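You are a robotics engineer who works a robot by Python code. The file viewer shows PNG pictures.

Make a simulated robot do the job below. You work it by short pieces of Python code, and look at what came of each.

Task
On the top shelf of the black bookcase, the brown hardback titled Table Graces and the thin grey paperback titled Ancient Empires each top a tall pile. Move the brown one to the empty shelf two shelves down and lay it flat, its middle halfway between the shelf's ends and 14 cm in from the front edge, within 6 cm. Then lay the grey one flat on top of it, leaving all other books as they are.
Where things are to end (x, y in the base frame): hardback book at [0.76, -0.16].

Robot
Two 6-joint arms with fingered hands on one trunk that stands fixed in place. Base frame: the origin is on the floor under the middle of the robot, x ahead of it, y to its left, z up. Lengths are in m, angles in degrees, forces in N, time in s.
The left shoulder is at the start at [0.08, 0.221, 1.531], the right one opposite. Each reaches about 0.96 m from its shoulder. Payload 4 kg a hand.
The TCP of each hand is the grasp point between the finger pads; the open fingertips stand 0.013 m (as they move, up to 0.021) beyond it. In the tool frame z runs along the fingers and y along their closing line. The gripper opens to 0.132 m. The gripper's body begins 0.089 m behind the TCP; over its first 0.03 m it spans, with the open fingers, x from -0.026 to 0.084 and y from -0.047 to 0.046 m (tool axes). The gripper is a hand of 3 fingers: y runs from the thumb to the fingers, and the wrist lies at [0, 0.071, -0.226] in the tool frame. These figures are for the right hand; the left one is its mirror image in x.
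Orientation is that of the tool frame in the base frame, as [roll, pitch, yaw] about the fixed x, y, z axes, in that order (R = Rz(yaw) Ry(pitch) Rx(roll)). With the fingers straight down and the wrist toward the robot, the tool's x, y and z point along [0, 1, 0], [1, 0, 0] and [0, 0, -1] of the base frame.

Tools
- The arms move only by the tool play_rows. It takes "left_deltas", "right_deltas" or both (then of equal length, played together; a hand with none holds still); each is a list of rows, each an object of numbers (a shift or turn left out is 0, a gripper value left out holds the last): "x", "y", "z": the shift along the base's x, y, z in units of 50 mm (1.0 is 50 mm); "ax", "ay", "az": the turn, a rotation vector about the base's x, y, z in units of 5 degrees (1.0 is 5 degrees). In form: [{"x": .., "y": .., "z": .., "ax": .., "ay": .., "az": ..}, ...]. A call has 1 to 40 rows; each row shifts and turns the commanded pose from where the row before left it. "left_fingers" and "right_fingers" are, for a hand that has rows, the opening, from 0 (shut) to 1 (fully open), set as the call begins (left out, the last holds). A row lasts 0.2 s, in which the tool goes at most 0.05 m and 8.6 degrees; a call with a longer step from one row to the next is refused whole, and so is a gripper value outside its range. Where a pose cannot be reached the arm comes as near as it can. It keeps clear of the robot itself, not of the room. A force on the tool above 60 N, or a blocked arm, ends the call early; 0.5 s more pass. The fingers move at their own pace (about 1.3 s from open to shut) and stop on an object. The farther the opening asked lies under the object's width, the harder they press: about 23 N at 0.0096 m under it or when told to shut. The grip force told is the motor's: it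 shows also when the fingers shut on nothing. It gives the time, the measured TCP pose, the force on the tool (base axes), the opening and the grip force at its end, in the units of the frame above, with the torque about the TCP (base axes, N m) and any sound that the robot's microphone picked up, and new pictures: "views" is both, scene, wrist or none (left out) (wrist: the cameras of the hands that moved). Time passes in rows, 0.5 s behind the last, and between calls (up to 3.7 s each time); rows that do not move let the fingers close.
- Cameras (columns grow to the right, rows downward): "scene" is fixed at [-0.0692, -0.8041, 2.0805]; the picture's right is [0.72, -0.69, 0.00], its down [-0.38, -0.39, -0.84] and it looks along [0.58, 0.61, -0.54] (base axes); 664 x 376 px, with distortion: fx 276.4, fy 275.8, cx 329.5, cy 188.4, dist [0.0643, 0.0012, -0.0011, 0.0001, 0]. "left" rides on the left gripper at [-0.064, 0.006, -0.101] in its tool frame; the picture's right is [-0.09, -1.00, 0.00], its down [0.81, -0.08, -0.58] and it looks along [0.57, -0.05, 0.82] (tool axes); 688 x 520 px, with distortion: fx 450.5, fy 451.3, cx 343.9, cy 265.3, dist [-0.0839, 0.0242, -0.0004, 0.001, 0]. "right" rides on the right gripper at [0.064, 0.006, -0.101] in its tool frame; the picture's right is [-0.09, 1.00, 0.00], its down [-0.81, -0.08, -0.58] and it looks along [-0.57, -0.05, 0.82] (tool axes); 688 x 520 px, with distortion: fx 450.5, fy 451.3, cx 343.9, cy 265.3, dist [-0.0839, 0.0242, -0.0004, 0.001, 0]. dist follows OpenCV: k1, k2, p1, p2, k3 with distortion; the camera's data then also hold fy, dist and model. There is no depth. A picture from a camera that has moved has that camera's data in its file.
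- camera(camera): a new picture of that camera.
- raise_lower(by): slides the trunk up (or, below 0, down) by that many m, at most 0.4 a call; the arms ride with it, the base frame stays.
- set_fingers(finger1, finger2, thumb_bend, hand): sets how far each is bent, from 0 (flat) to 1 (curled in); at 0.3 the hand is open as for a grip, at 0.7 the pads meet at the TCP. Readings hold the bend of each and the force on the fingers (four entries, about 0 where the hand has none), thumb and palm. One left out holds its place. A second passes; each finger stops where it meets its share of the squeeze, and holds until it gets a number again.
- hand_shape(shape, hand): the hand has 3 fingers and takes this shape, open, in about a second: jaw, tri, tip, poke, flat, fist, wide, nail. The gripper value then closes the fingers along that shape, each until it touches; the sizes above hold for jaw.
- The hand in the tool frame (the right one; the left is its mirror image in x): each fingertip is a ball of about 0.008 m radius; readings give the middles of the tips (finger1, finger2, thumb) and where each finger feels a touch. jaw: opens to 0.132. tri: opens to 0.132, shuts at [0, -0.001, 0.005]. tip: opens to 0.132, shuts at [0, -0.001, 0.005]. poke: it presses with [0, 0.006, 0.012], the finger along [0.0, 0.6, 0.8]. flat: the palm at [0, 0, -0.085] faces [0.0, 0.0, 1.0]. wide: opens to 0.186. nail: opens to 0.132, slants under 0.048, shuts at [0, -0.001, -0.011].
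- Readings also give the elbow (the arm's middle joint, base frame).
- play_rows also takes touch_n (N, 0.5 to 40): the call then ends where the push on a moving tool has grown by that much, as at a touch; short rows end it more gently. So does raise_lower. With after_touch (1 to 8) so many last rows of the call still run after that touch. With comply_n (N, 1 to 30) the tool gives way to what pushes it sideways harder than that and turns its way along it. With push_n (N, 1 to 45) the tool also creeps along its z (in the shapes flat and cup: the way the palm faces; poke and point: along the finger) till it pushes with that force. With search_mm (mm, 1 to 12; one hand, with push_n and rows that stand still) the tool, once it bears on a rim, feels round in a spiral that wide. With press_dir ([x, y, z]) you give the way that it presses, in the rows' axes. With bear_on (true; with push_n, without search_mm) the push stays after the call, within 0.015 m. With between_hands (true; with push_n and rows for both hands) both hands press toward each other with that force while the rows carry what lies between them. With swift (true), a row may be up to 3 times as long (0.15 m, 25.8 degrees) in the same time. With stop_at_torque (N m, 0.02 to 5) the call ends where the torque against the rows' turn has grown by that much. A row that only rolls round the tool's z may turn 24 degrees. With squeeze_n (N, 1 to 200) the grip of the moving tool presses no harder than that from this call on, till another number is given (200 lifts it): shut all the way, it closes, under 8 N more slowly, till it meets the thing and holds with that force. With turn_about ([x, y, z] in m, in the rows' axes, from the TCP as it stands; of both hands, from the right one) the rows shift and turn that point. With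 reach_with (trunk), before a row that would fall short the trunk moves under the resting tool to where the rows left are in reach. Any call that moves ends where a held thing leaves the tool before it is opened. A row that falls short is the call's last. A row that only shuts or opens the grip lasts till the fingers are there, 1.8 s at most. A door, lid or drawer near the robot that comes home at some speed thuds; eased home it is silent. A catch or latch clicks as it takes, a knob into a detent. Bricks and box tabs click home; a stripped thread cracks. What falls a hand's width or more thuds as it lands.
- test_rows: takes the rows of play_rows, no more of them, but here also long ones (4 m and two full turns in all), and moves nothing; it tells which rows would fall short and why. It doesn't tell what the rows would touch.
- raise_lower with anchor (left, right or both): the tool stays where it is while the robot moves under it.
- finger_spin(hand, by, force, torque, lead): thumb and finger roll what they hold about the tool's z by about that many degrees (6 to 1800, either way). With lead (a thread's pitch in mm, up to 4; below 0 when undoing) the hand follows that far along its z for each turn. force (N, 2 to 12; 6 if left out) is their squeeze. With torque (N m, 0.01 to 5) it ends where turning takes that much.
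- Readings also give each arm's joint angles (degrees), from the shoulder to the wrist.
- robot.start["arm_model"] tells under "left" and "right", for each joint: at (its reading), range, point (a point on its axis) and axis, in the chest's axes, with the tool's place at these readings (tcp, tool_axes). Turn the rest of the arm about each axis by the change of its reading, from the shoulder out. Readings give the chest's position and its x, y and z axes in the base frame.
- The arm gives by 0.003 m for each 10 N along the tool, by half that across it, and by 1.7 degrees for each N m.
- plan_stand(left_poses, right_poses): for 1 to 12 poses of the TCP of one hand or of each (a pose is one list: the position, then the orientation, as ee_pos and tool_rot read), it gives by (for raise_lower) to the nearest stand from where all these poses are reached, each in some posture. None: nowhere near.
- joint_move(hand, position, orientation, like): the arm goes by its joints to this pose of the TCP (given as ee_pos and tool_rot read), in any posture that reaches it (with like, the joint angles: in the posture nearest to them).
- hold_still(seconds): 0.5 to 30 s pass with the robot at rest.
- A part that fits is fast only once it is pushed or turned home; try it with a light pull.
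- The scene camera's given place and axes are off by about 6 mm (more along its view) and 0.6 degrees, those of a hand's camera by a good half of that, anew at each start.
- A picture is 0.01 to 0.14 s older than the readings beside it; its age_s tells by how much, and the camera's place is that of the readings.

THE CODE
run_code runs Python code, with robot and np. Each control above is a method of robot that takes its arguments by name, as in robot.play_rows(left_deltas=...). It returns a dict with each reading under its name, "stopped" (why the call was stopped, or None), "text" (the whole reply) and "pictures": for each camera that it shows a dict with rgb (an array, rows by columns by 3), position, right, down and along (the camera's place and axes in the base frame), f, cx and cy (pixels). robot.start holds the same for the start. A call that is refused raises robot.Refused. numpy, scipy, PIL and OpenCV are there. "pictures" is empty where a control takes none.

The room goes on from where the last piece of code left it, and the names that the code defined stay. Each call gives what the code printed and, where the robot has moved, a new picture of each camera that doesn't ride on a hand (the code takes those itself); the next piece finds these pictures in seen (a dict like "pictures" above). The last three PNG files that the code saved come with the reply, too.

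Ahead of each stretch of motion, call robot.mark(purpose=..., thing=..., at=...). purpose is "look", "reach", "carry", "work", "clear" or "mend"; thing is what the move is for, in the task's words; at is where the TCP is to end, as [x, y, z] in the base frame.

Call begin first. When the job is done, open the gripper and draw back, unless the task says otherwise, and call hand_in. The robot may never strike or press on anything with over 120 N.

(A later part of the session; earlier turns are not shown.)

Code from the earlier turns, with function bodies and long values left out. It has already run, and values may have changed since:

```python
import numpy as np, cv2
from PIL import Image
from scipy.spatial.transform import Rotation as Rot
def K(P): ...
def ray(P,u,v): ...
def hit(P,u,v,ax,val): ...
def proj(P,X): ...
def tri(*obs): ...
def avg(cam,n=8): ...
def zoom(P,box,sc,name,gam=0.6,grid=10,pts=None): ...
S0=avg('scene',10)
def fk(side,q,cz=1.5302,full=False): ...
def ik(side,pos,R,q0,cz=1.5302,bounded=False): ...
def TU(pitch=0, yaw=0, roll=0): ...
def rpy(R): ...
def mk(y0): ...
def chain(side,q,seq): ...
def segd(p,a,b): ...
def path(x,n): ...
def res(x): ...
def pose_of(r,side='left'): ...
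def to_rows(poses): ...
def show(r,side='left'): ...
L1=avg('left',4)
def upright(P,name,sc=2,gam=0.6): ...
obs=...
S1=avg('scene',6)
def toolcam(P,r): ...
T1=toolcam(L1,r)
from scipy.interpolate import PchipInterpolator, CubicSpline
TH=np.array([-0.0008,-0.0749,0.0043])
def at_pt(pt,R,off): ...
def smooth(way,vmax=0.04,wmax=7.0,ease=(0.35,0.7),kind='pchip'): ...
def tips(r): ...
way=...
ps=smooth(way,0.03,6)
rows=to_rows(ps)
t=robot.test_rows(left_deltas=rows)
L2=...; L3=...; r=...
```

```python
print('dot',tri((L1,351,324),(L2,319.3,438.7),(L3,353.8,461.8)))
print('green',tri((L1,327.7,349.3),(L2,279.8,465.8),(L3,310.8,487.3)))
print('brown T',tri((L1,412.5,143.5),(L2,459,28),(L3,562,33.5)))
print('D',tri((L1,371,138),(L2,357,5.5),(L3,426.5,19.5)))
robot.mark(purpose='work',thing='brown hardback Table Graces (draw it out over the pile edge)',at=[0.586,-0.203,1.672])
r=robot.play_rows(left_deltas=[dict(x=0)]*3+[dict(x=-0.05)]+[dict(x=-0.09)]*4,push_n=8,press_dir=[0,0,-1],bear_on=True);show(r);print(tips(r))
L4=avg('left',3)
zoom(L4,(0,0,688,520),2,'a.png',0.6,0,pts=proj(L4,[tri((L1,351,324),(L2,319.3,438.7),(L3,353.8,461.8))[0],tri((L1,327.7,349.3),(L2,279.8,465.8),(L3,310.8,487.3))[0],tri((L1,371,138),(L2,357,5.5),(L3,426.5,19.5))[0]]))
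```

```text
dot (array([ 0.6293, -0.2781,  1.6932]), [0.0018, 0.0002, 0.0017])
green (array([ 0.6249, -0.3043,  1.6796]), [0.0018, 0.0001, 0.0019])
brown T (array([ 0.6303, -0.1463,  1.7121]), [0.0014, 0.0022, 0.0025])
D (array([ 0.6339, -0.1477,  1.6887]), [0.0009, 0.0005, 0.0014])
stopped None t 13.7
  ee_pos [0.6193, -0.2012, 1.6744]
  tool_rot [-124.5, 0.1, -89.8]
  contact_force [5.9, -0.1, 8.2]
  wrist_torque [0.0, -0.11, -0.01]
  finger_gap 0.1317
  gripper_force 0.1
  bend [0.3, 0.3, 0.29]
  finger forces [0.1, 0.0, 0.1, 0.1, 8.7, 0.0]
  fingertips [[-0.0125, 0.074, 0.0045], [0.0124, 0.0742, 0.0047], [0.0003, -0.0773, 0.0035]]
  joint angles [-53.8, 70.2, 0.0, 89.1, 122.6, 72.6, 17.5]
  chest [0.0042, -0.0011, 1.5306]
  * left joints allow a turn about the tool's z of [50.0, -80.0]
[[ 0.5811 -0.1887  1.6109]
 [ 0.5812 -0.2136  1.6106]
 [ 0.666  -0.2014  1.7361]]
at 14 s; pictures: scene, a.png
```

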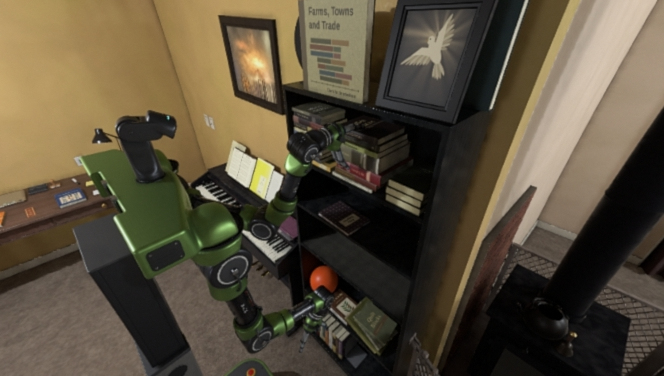

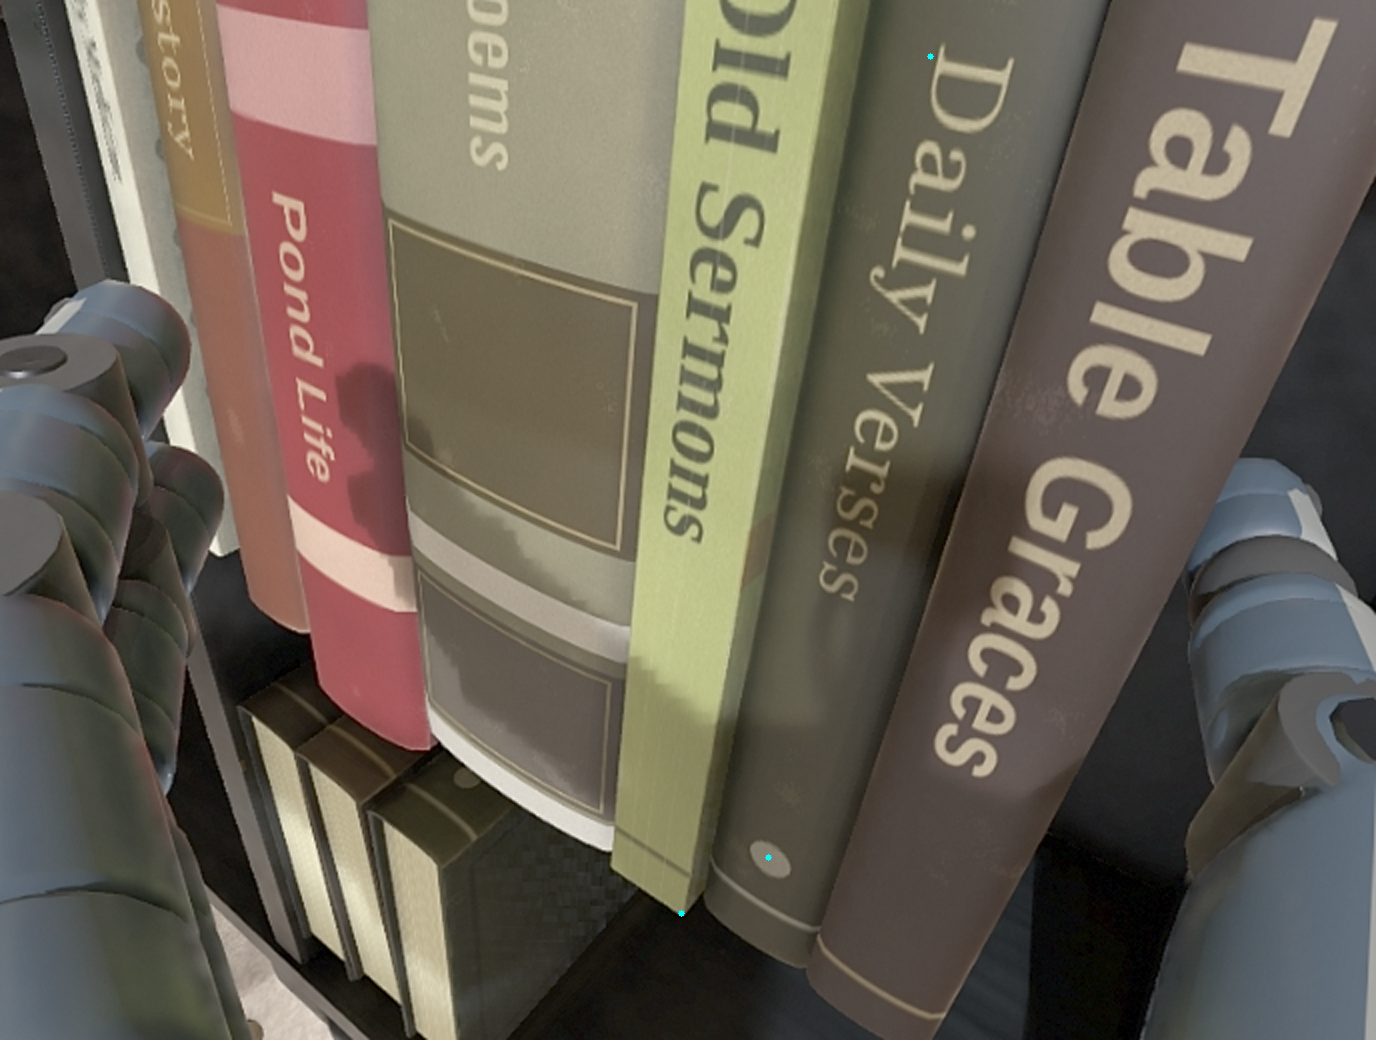

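```python
def ortho(P,xpl,y0,y1,z0,z1,res=0.00025):
    ys=np.arange(y1,y0,-res);zs=np.arange(z1,z0,-res)
    Y,Z=np.meshgrid(ys,zs);X=np.stack([np.full(Y.size,xpl),Y.ravel(),Z.ravel()],1)
    uv=proj(P,X).reshape(*Y.shape,2).astype(np.float32)
    a=cv2.remap(P['rgb'].astype(np.float32),uv[...,0],uv[...,1],cv2.INTER_LINEAR)
    return (255*(np.clip(a,0,255)/255)**0.6).astype(np.uint8)
Image.fromarray(np.vstack([ortho(P_,0.630,-0.32,-0.09,1.655,1.74) for P_ in (L1,L3,L4)])).save('a.png')
h=robot.hold_still(seconds=1.0);show(h)
```

```text
stopped None t 14.7
  ee_pos [0.6186, -0.2028, 1.6755]
  tool_rot [-124.4, 0.0, -89.9]
  contact_force [4.8, -0.8, 10.5]
  wrist_torque [0.03, -0.2, 0.01]
  finger_gap 0.1317
  gripper_force 0.0
  bend [0.3, 0.3, 0.25]
  finger forces [0.0, 0.0, 0.0, 0.0, 9.7, 0.0]
  fingertips [[-0.0125, 0.074, 0.0045], [0.0124, 0.0742, 0.0047], [-0.0001, -0.0763, 0.0036]]
  joint angles [-53.8, 70.3, 0.0, 89.1, 122.6, 72.6, 17.4]
  chest [0.0041, -0.0012, 1.5306]
at 15 s; pictures: scene, a.png
```

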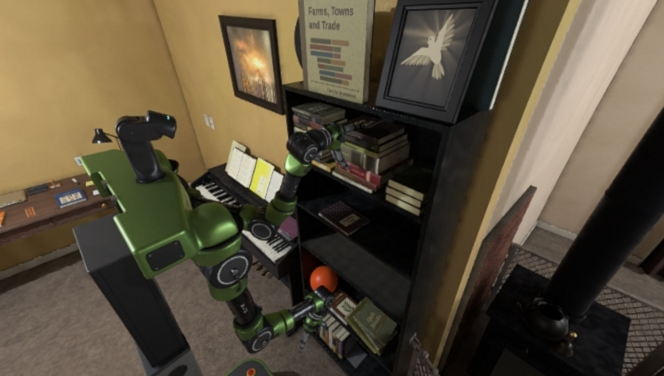

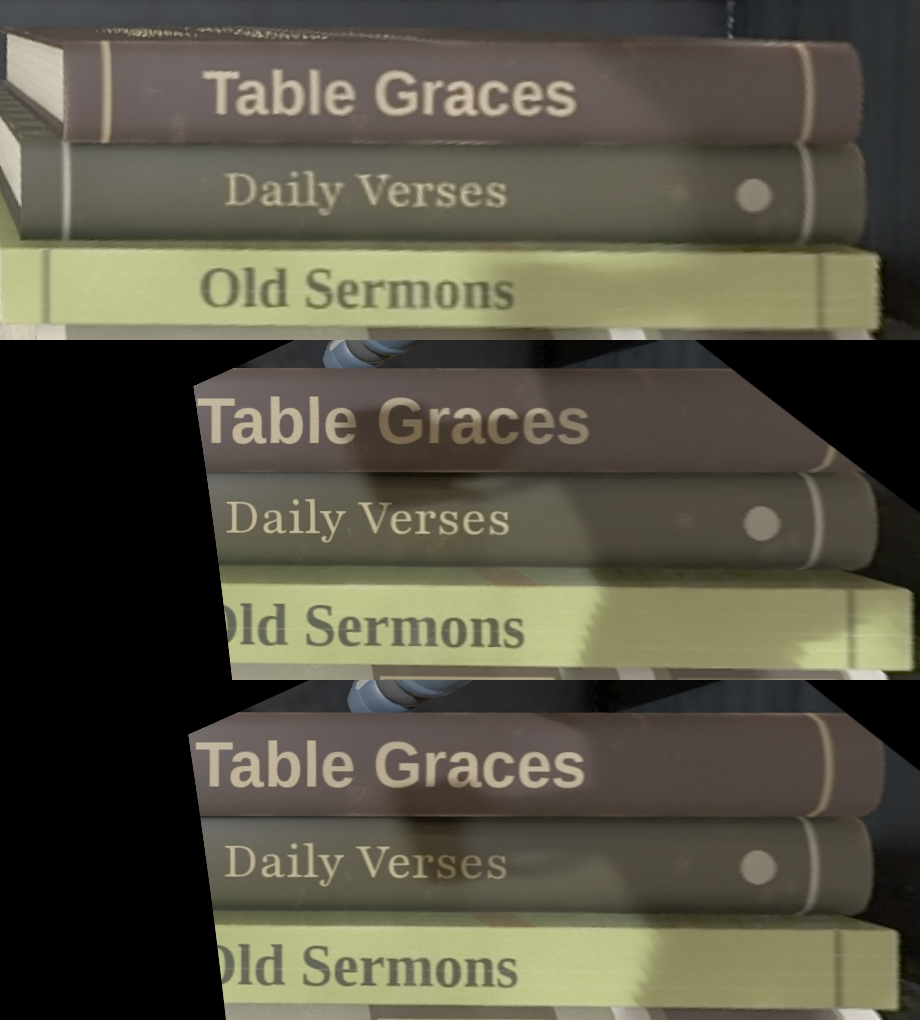

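```python
r=h
robot.mark(purpose='mend',thing='brown hardback Table Graces (thumb slid; seat it again)',at=[float(v) for v in at_pt([0.691,-0.204,1.737],TU(42),TH)[0]])
way=[pose_of(r),at_pt([0.672,-0.203,1.749],TU(36.5),TH),at_pt([0.690,-0.204,1.748],TU(41),TH),at_pt([0.693,-0.204,1.739],TU(42),TH)]
ps=smooth(way,0.012,3,ease=(0.6,))
rows=to_rows(ps);print(len(rows));t=robot.test_rows(left_deltas=rows);print(t['text'])
r=robot.play_rows(left_deltas=rows);show(r);print(tips(r))
robot.mark(purpose='work',thing='brown hardback Table Graces (draw it out over the pile edge)',at=[0.585,-0.204,1.675])
r=robot.play_rows(left_deltas=[dict(x=0)]*6+[dict(x=-0.04)]+[dict(x=-0.07)]*4,push_n=18,press_dir=[0,0,-1]);show(r);print(tips(r))
L5=avg('left',3)
ref=np.array([[0.6293,-0.2781,1.6932],[0.6249,-0.3043,1.6796]])
zoom(L5,(0,0,688,520),2,'a.png',0.6,0,pts=proj(L5,ref))
Image.fromarray(np.vstack([ortho(P_,0.630,-0.32,-0.09,1.655,1.74) for P_ in (L4,L5)])).save('b.png')
```

```text
5
every row is in reach
left fingertips at the last pose, as now bent (base frame): [[0.592, -0.193, 1.626], [0.592, -0.217, 1.626], [0.693, -0.205, 1.737]]
stopped None t 16.3
  ee_pos [0.6379, -0.2048, 1.6856]
  tool_rot [-132.5, -0.1, -90.0]
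  contact_force [-0.8, -0.5, 1.5]
  wrist_torque [-0.03, -0.16, 0.01]
  finger_gap 0.1317
  gripper_force 0.0
  bend [0.3, 0.3, 0.3]
  finger forces [0.0, 0.1, 0.0, 0.0, 2.0, 0.0]
  fingertips [[-0.0125, 0.074, 0.0045], [0.0124, 0.0742, 0.0047], [-0.0002, -0.0747, 0.0042]]
  joint angles [-51.2, 77.5, 0.0, 79.4, 127.3, 78.0, 18.3]
  chest [0.0018, -0.0015, 1.5303]
  * left joints allow a turn about the tool's z of [40.0, -80.0]
[[ 0.5912 -0.1924  1.628 ]
 [ 0.5912 -0.2173  1.6277]
 [ 0.6915 -0.2045  1.7378]]
stopped None t 19.2
  ee_pos [0.6225, -0.2026, 1.6772]
  tool_rot [-130.8, -0.4, -90.1]
  contact_force [8.0, -0.4, 23.3]
  wrist_torque [0.04, -0.79, -0.04]
  finger_gap 0.1317
  gripper_force 0.1
  bend [0.3, 0.3, 0.27]
  finger forces [0.0, 0.0, 0.0, 0.1, 22.9, 0.1]
  fingertips [[-0.0125, 0.074, 0.0045], [0.0124, 0.0742, 0.0047], [0.0004, -0.0805, 0.002]]
  joint angles [-52.6, 74.2, 0.0, 84.6, 125.7, 77.8, 17.4]
  chest [0.0039, -0.0009, 1.5299]
  * left joints allow a turn about the tool's z of [50.0, -80.0]
[[ 0.5776 -0.1904  1.6182]
 [ 0.5776 -0.2153  1.618 ]
 [ 0.6766 -0.2027  1.7368]]
at 19 s; pictures: scene, a.png, b.png
```

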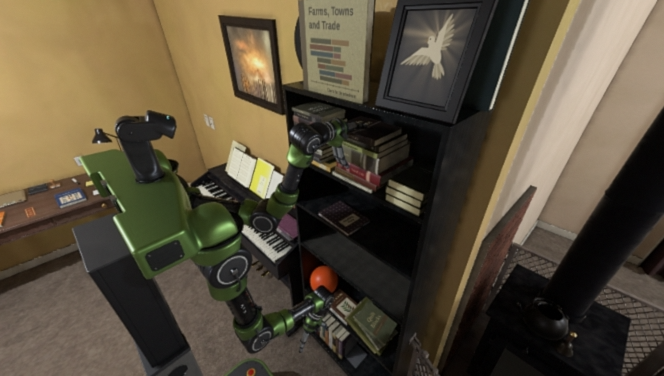

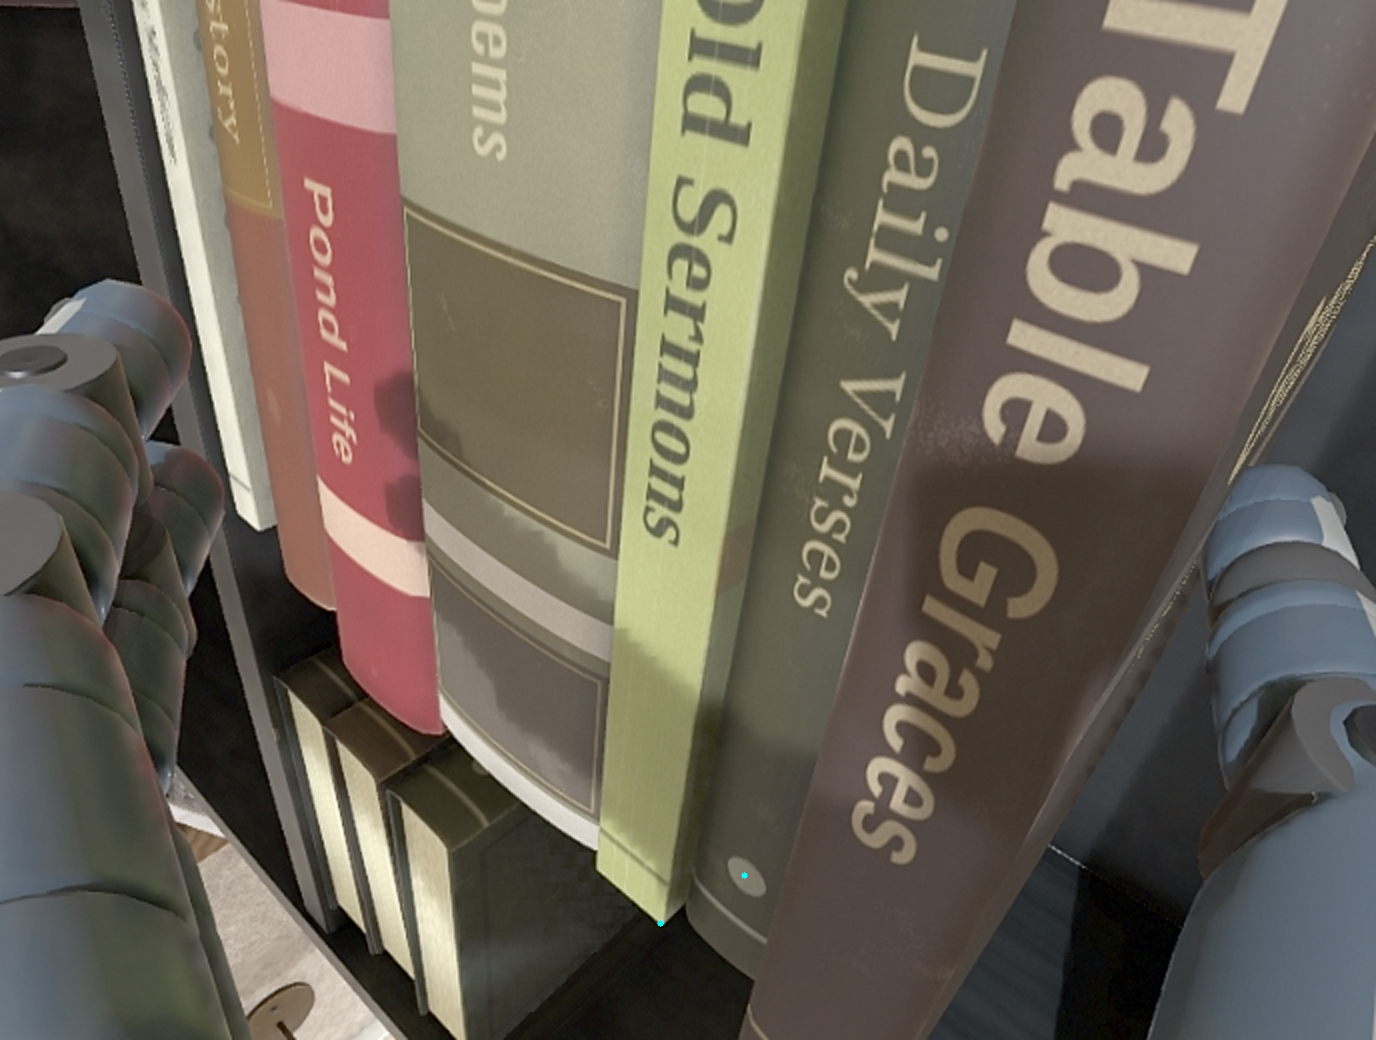

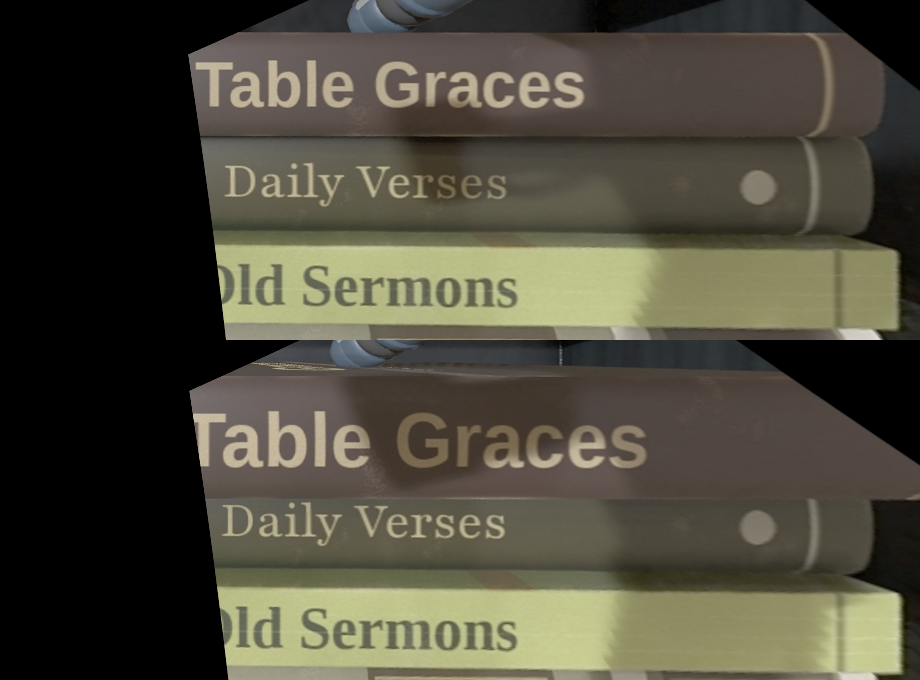

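```python
r=robot.play_rows(left_deltas=[dict(x=-0.06)]+[dict(x=-0.11)]*6+[dict(x=-0.06)]);show(r);print(tips(r))
L6=avg('left',3)
zoom(L6,(0,0,688,520),2,'a.png',0.6,0,pts=proj(L6,ref))
Image.fromarray(np.vstack([ortho(L6,x_,-0.32,-0.09,1.655,1.74) for x_ in (0.630,0.578,0.574)])).save('b.png')
S2=avg('scene',5);zoom(S2,(290,90,430,200),8,'c.png',0.55,10)
print(L6['position'])
```

```text
stopped None t 21.5
  ee_pos [0.5832, -0.2025, 1.6774]
  tool_rot [-130.3, -0.5, -89.9]
  contact_force [9.1, 0.7, 24.8]
  wrist_torque [0.0, -0.85, 0.04]
  finger_gap 0.1321
  gripper_force 0.1
  bend [0.3, 0.3, 0.3]
  finger forces [0.0, 0.0, 0.1, 0.0, 24.9, 0.1]
  fingertips [[-0.0125, 0.074, 0.0045], [0.0124, 0.0742, 0.0047], [0.0003, -0.0775, 0.0035]]
  joint angles [-56.1, 72.7, 0.0, 90.0, 122.6, 80.7, 15.1]
  chest [0.0018, -0.0007, 1.5299]
  * left joints allow a turn about the tool's z of [50.0, -70.0]
[[ 0.5387 -0.1906  1.6179]
 [ 0.5388 -0.2155  1.6179]
 [ 0.636  -0.2022  1.7342]]
[ 0.5027 -0.1362  1.7369]
at 21 s; pictures: scene, a.png, b.png, c.png
```

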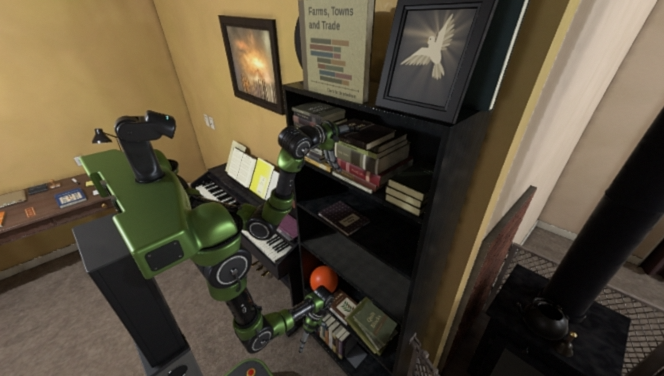

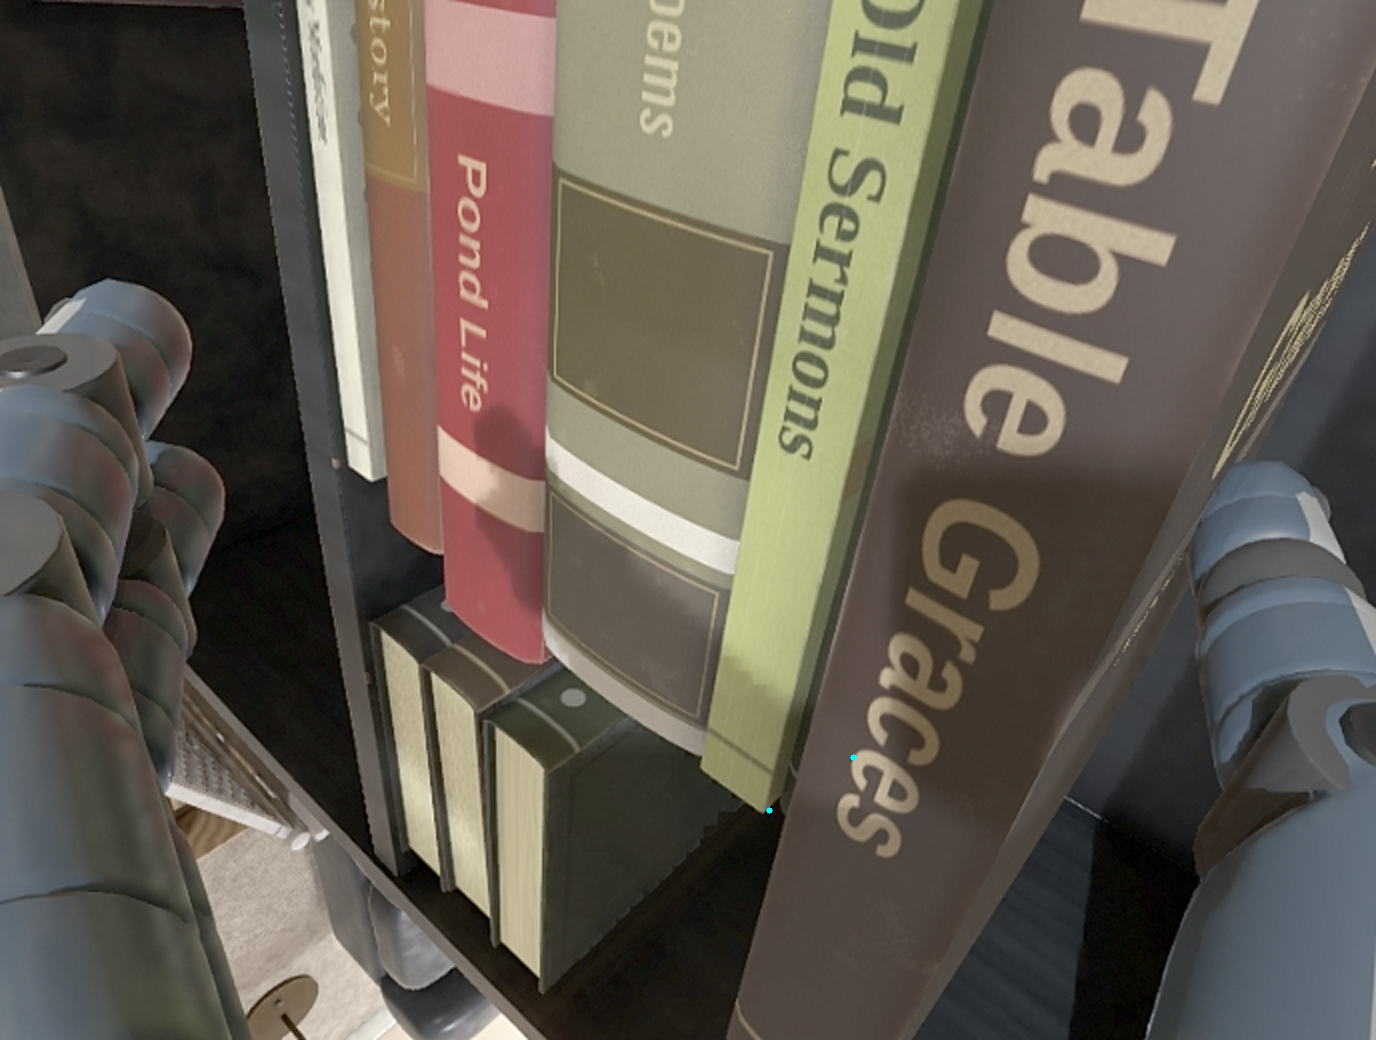

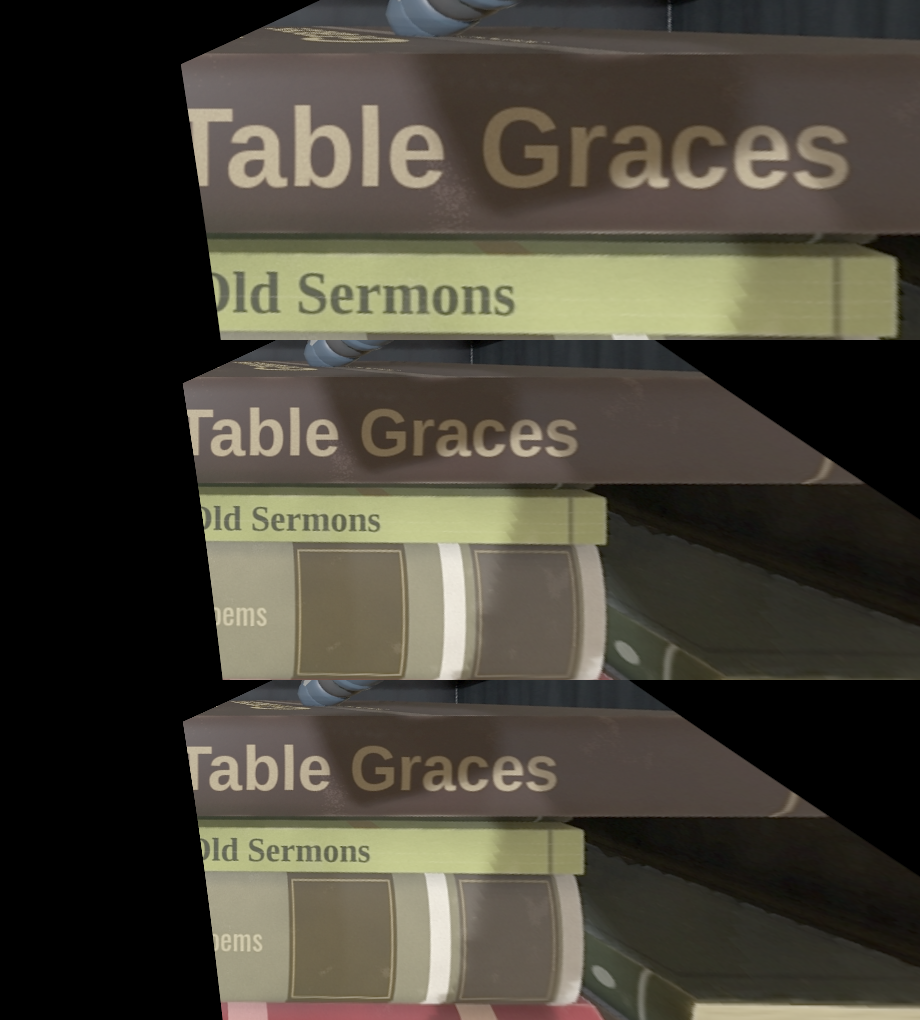

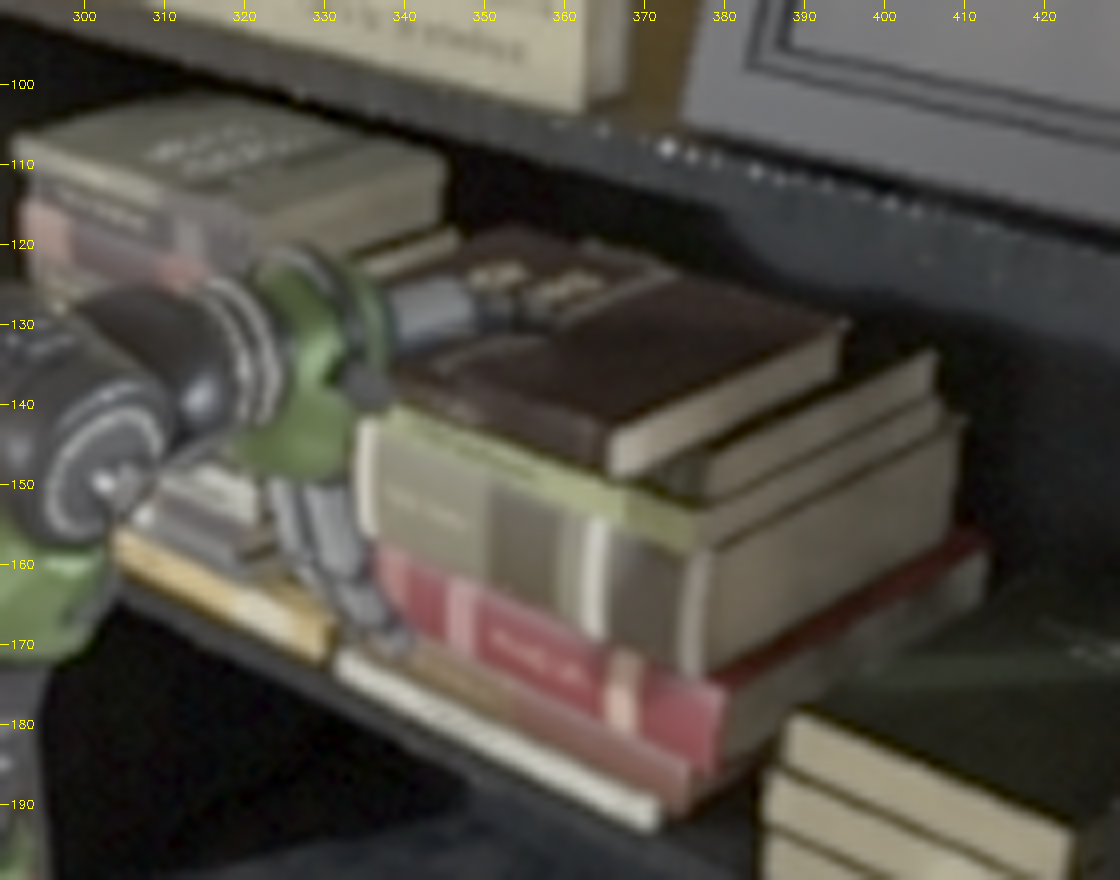

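```python
for k,uv in {'TFR0':(378.5,138.5),'TBR0':(405.5,126),'TFR':(365.5,144),'TBR':(395.5,130.3),'TBL':(353,117.8)}.items(): print(k,hit(S2,*uv,2,1.7245))
robot.mark(purpose='reach',thing='brown hardback Table Graces',at=[0.603,-0.202,1.717])
p,R=pose_of(r)
way=[(p,R),(p+np.array([0.0,0,0.018]),TU(39)),(np.array([0.583,-0.202,1.708]),TU(25)),(np.array([0.582,-0.202,1.717]),TU(10))]
rows=to_rows(smooth(way,0.015,6.5,ease=(0.6,)));print(len(rows));print(robot.test_rows(left_deltas=rows)['text'])
r=robot.play_rows(left_deltas=rows);show(r);print(tips(r))
if r['stopped'] is None:
    rows=to_rows(smooth([pose_of(r),(np.array([0.602,-0.202,1.717]),TU(0))],0.008,3.5,ease=(0.6,)));print(len(rows))
    r=robot.play_rows(left_deltas=rows,left_fingers=0.35);show(r);print(tips(r))
L7=avg('left',3);zoom(L7,(0,0,688,520),2,'a.png',0.6,0,pts=proj(L7,ref))
S3=avg('scene',5);zoom(S3,(290,90,430,200),8,'c.png',0.55,10)
```

```text
TFR0 [ 0.6308 -0.3018  1.7245]
TBR0 [ 0.7894 -0.2985  1.7245]
TFR [ 0.5671 -0.3007  1.7245]
TBR [ 0.7297 -0.298   1.7245]
TBL [ 0.7215 -0.1073  1.7245]
7
every row is in reach
left fingertips at the last pose, as now bent (base frame): [[0.571, -0.192, 1.632], [0.571, -0.216, 1.632], [0.602, -0.205, 1.781]]
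stopped None t 23.4
  ee_pos [0.584, -0.2057, 1.7051]
  tool_rot [-102.4, 0.5, -90.0]
  contact_force [-0.1, -0.6, 0.4]
  wrist_torque [0.0, 0.04, 0.01]
  finger_gap 0.1315
  gripper_force 0.0
  bend [0.3, 0.3, 0.3]
  finger forces [0.0, 0.0, 0.0, 0.1, 0.0, 0.0]
  fingertips [[-0.0125, 0.074, 0.0045], [0.0124, 0.0742, 0.0047], [0.0002, -0.0752, 0.0033]]
  joint angles [-58.0, 60.3, 0.0, 99.5, 110.7, 53.2, 20.9]
  chest [0.0042, -0.0026, 1.5307]
  * left joints allow a turn about the tool's z of [70.0, -110.0]
[[ 0.5725 -0.1926  1.632 ]
 [ 0.5727 -0.2175  1.6315]
 [ 0.6034 -0.2065  1.7778]]
5
stopped None t 25.0
  ee_pos [0.5995, -0.2013, 1.7174]
  tool_rot [-90.2, -0.1, -89.8]
  contact_force [-0.3, -0.3, -0.3]
  wrist_torque [0.01, 0.02, 0.01]
  finger_gap 0.0474
  gripper_force 0.6
  bend [0.56, 0.56, 0.56]
  finger forces [0.0, 0.0, 0.0, 0.0, 0.0, 0.0]
  fingertips [[-0.0121, 0.0316, 0.0042], [0.0118, 0.032, 0.0041], [0.0, -0.0297, 0.0028]]
  joint angles [-55.3, 56.3, 0.0, 98.8, 101.0, 40.1, 32.8]
  chest [0.0042, -0.0025, 1.5307]
  * left joints allow a turn about the tool's z of [60.0, -140.0]
[[ 0.6035 -0.1892  1.6858]
 [ 0.6035 -0.2131  1.6854]
 [ 0.6024 -0.2012  1.7471]]
at 25 s; pictures: scene, a.png, c.png
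```

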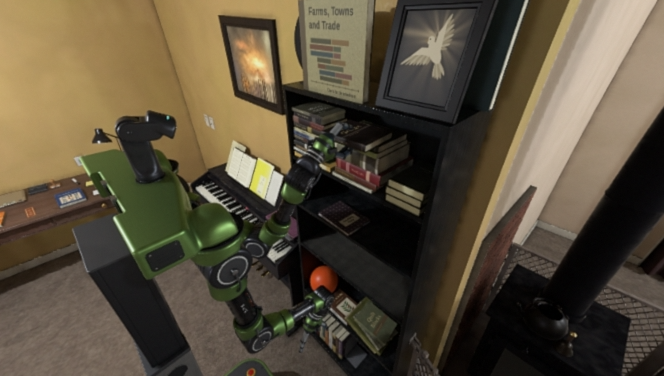

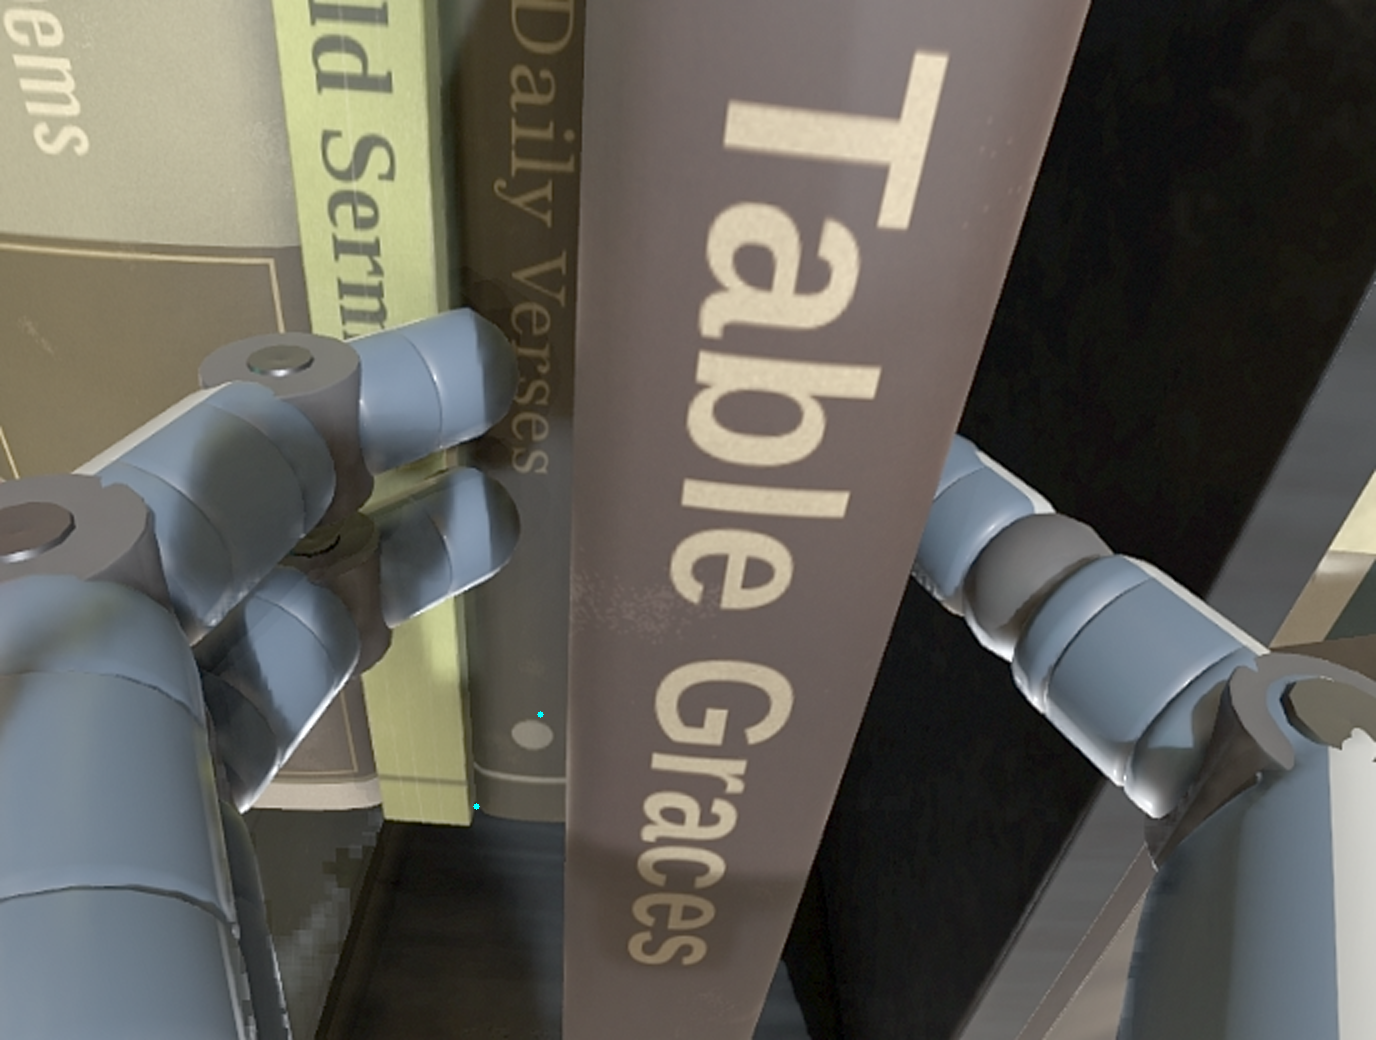

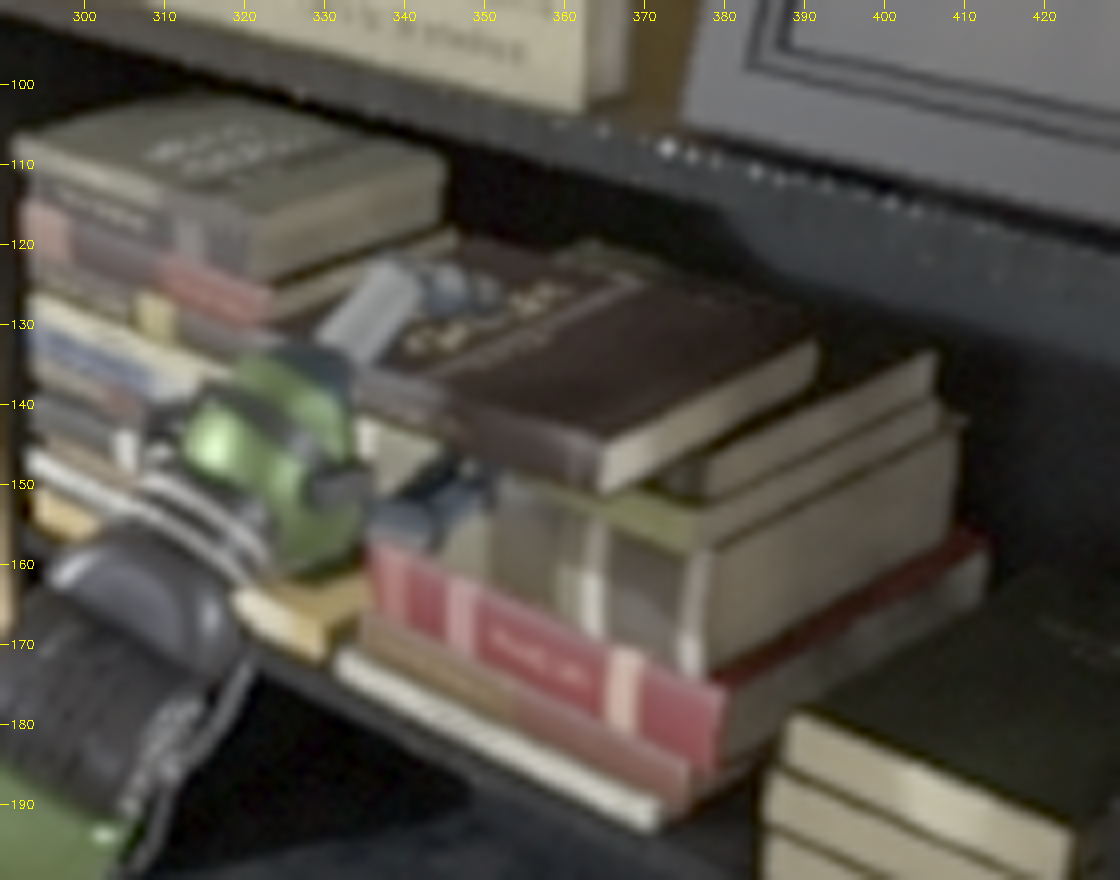

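```python
r7=r
for k,uv in {'TFR':(364.3,145),'TBR':(391.5,132)}.items(): print(k,hit(S3,*uv,2,1.7245))
print('dot',tri((L1,351,324),(L2,319.3,438.7),(L3,353.8,461.8),(L4,384.8,429.5),(L5,373,438),(L7,265.8,367.3)))
print('green',tri((L1,327.7,349.3),(L2,279.8,465.8),(L3,310.8,487.3),(L4,340.5,456.5),(L6,382.5,405.5),(L7,235.5,412.5)))
for x_ in (0.558,0.562,0.566,0.57):
    a=hit(L7,457.5,25.5,0,x_);b=hit(L7,335,483,0,x_);print(x_,a,b,a[1]-b[1], hit(L7,287,200,0,x_+.003)[2],hit(L7,491,170,0,x_+.003)[2])
a=hit(L1,436,138.7,0,0.6255);b=hit(L1,394,283,0,0.6255);print(a,b,a[1]-b[1])
print(hit(L1,466,69,0,0.629),hit(L1,400,364,0,0.629))
T7=toolcam(L7,r)
for uv,x in [((280,358),-0.0235),((30,528),-0.0235),((1335,712),-0.011)]: print(uv,hit(T7,uv[0]/2,uv[1]/2,0,x))
Image.fromarray(np.vstack([ortho(L7,x_,-0.32,-0.09,1.655,1.74) for x_ in (0.630,0.566,0.562)])).save('b.png')
```

```text
TFR [ 0.5586 -0.303   1.7245]
TBR [ 0.7071 -0.2977  1.7245]
dot (array([ 0.632 , -0.2831,  1.692 ]), [0.0026, 0.0005, 0.0016, 0.0007, 0.0005, 0.0031])
green (array([ 0.626 , -0.3076,  1.6786]), [0.0023, 0.0005, 0.0019, 0.0006, 0.0005, 0.0031])
0.558 [ 0.558  -0.1433  1.7254] [ 0.558  -0.2457  1.7191] 0.10234276739114717 1.7054878662196642 1.7355121691916955
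0.562 [ 0.562  -0.1437  1.7264] [ 0.562  -0.2529  1.7196] 0.1092345362390359 1.7051088832850272 1.7370578210629581
0.566 [ 0.566  -0.1441  1.7273] [ 0.566  -0.2602  1.7201] 0.11612630508692434 1.7047299003503902 1.7386034729342206
0.57 [ 0.57   -0.1444  1.7282] [ 0.57   -0.2674  1.7206] 0.12301807393481301 1.7043509174157534 1.740149124805483
[ 0.6255 -0.1391  1.7227] [ 0.6255 -0.2315  1.7156] 0.09238859366493057
[ 0.629  -0.1053  1.7295] [ 0.629  -0.301   1.7304]
(280, 358) [-0.0235  0.0432 -0.0189]
(30, 528) [-0.0235  0.0505 -0.0493]
(1335, 712) [-0.011  -0.0571 -0.0465]
at 25 s; pictures: b.png
```

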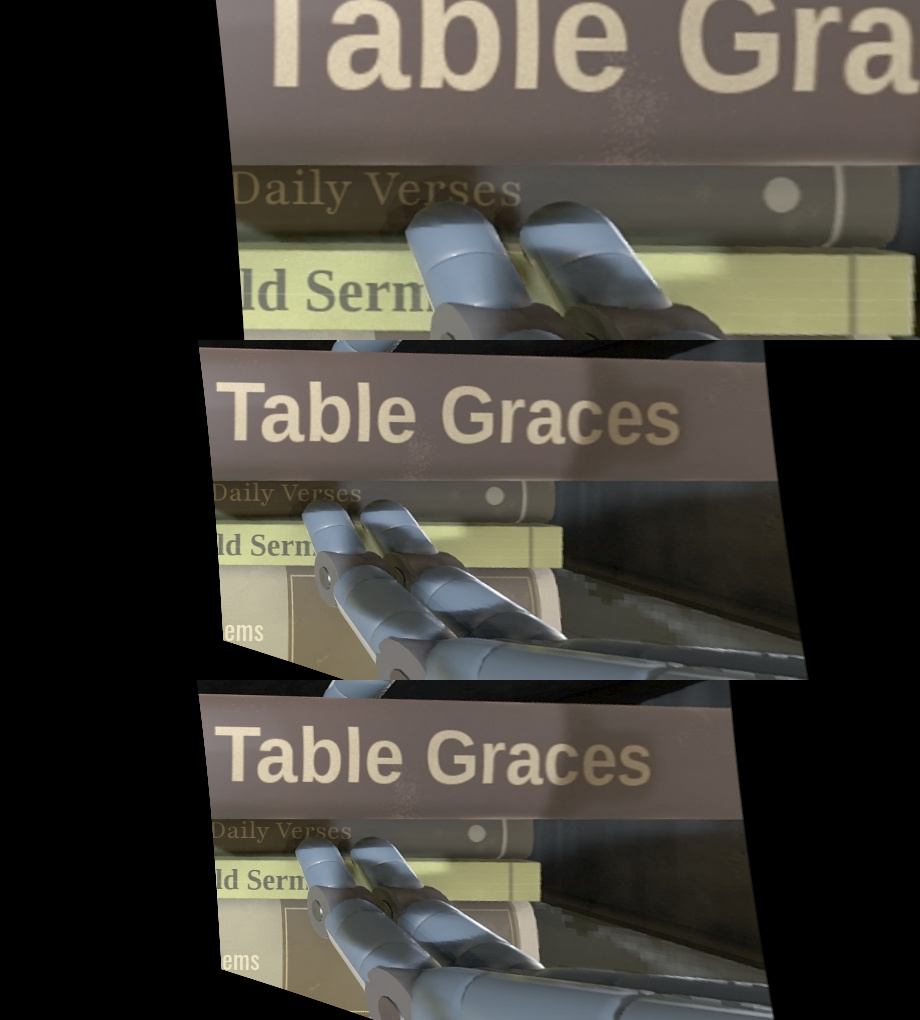

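```python
r=robot.play_rows(left_deltas=[dict(x=0)],left_fingers=0.0);show(r);print(tips(r))
rg0=r;L8=avg('left',2)
robot.mark(purpose='carry',thing='brown hardback Table Graces',at=[0.606,-0.16,0.965])
r=robot.play_rows(left_deltas=[dict(z=0.06),dict(z=0.12),dict(z=0.12,x=-0.03),dict(z=0.06,x=-0.06)]);show(r);print(tips(r))
L9=avg('left',3)
Image.fromarray((255*(np.hstack([L8['rgb'],L9['rgb']])/255)**0.6).astype(np.uint8)).save('a.png')
S4=avg('scene',5);zoom(S4,(290,90,430,200),8,'c.png',0.55,10)
```

```text
stopped None t 27.3
  ee_pos [0.5998, -0.2012, 1.717]
  tool_rot [-90.3, 0.0, -90.1]
  contact_force [1.1, -1.3, 0.1]
  wrist_torque [-0.01, 0.06, -0.01]
  finger_gap 0.0216
  gripper_force 22.7
  bend [0.64, 0.64, 0.63]
  finger forces [11.6, 11.7, 0.0, 0.0, 21.5, 0.1]
  fingertips [[-0.0128, 0.0181, 0.004], [0.0119, 0.0177, 0.0047], [0.0012, -0.0177, 0.0028]]
  joint angles [-55.3, 56.3, 0.0, 99.0, 101.3, 40.2, 32.5]
  chest [0.0039, -0.0027, 1.5305]
  * left joints allow a turn about the tool's z of [60.0, -140.0]
[[ 0.6037 -0.1884  1.6989]
 [ 0.6044 -0.2131  1.6993]
 [ 0.6027 -0.2024  1.7347]]
stopped None t 28.6
  ee_pos [0.5962, -0.2001, 1.735]
  tool_rot [-90.2, 0.0, -89.9]
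  contact_force [0.2, 0.0, -5.2]
  wrist_torque [-0.02, 0.18, 0.01]
  finger_gap 0.0217
  gripper_force 23.0
  bend [0.64, 0.64, 0.63]
  finger forces [12.4, 12.3, 0.0, 0.1, 19.6, 0.0]
  fingertips [[-0.0128, 0.0181, 0.004], [0.0119, 0.0177, 0.0047], [0.0012, -0.0177, 0.0028]]
  joint angles [-55.7, 58.3, 0.0, 98.8, 103.0, 40.6, 29.7]
  chest [0.0039, -0.0027, 1.5305]
  * left joints allow a turn about the tool's z of [60.0, -140.0]
[[ 0.6001 -0.1873  1.7169]
 [ 0.6009 -0.212   1.7173]
 [ 0.5991 -0.2013  1.7527]]
at 29 s; pictures: scene, a.png, c.png
```

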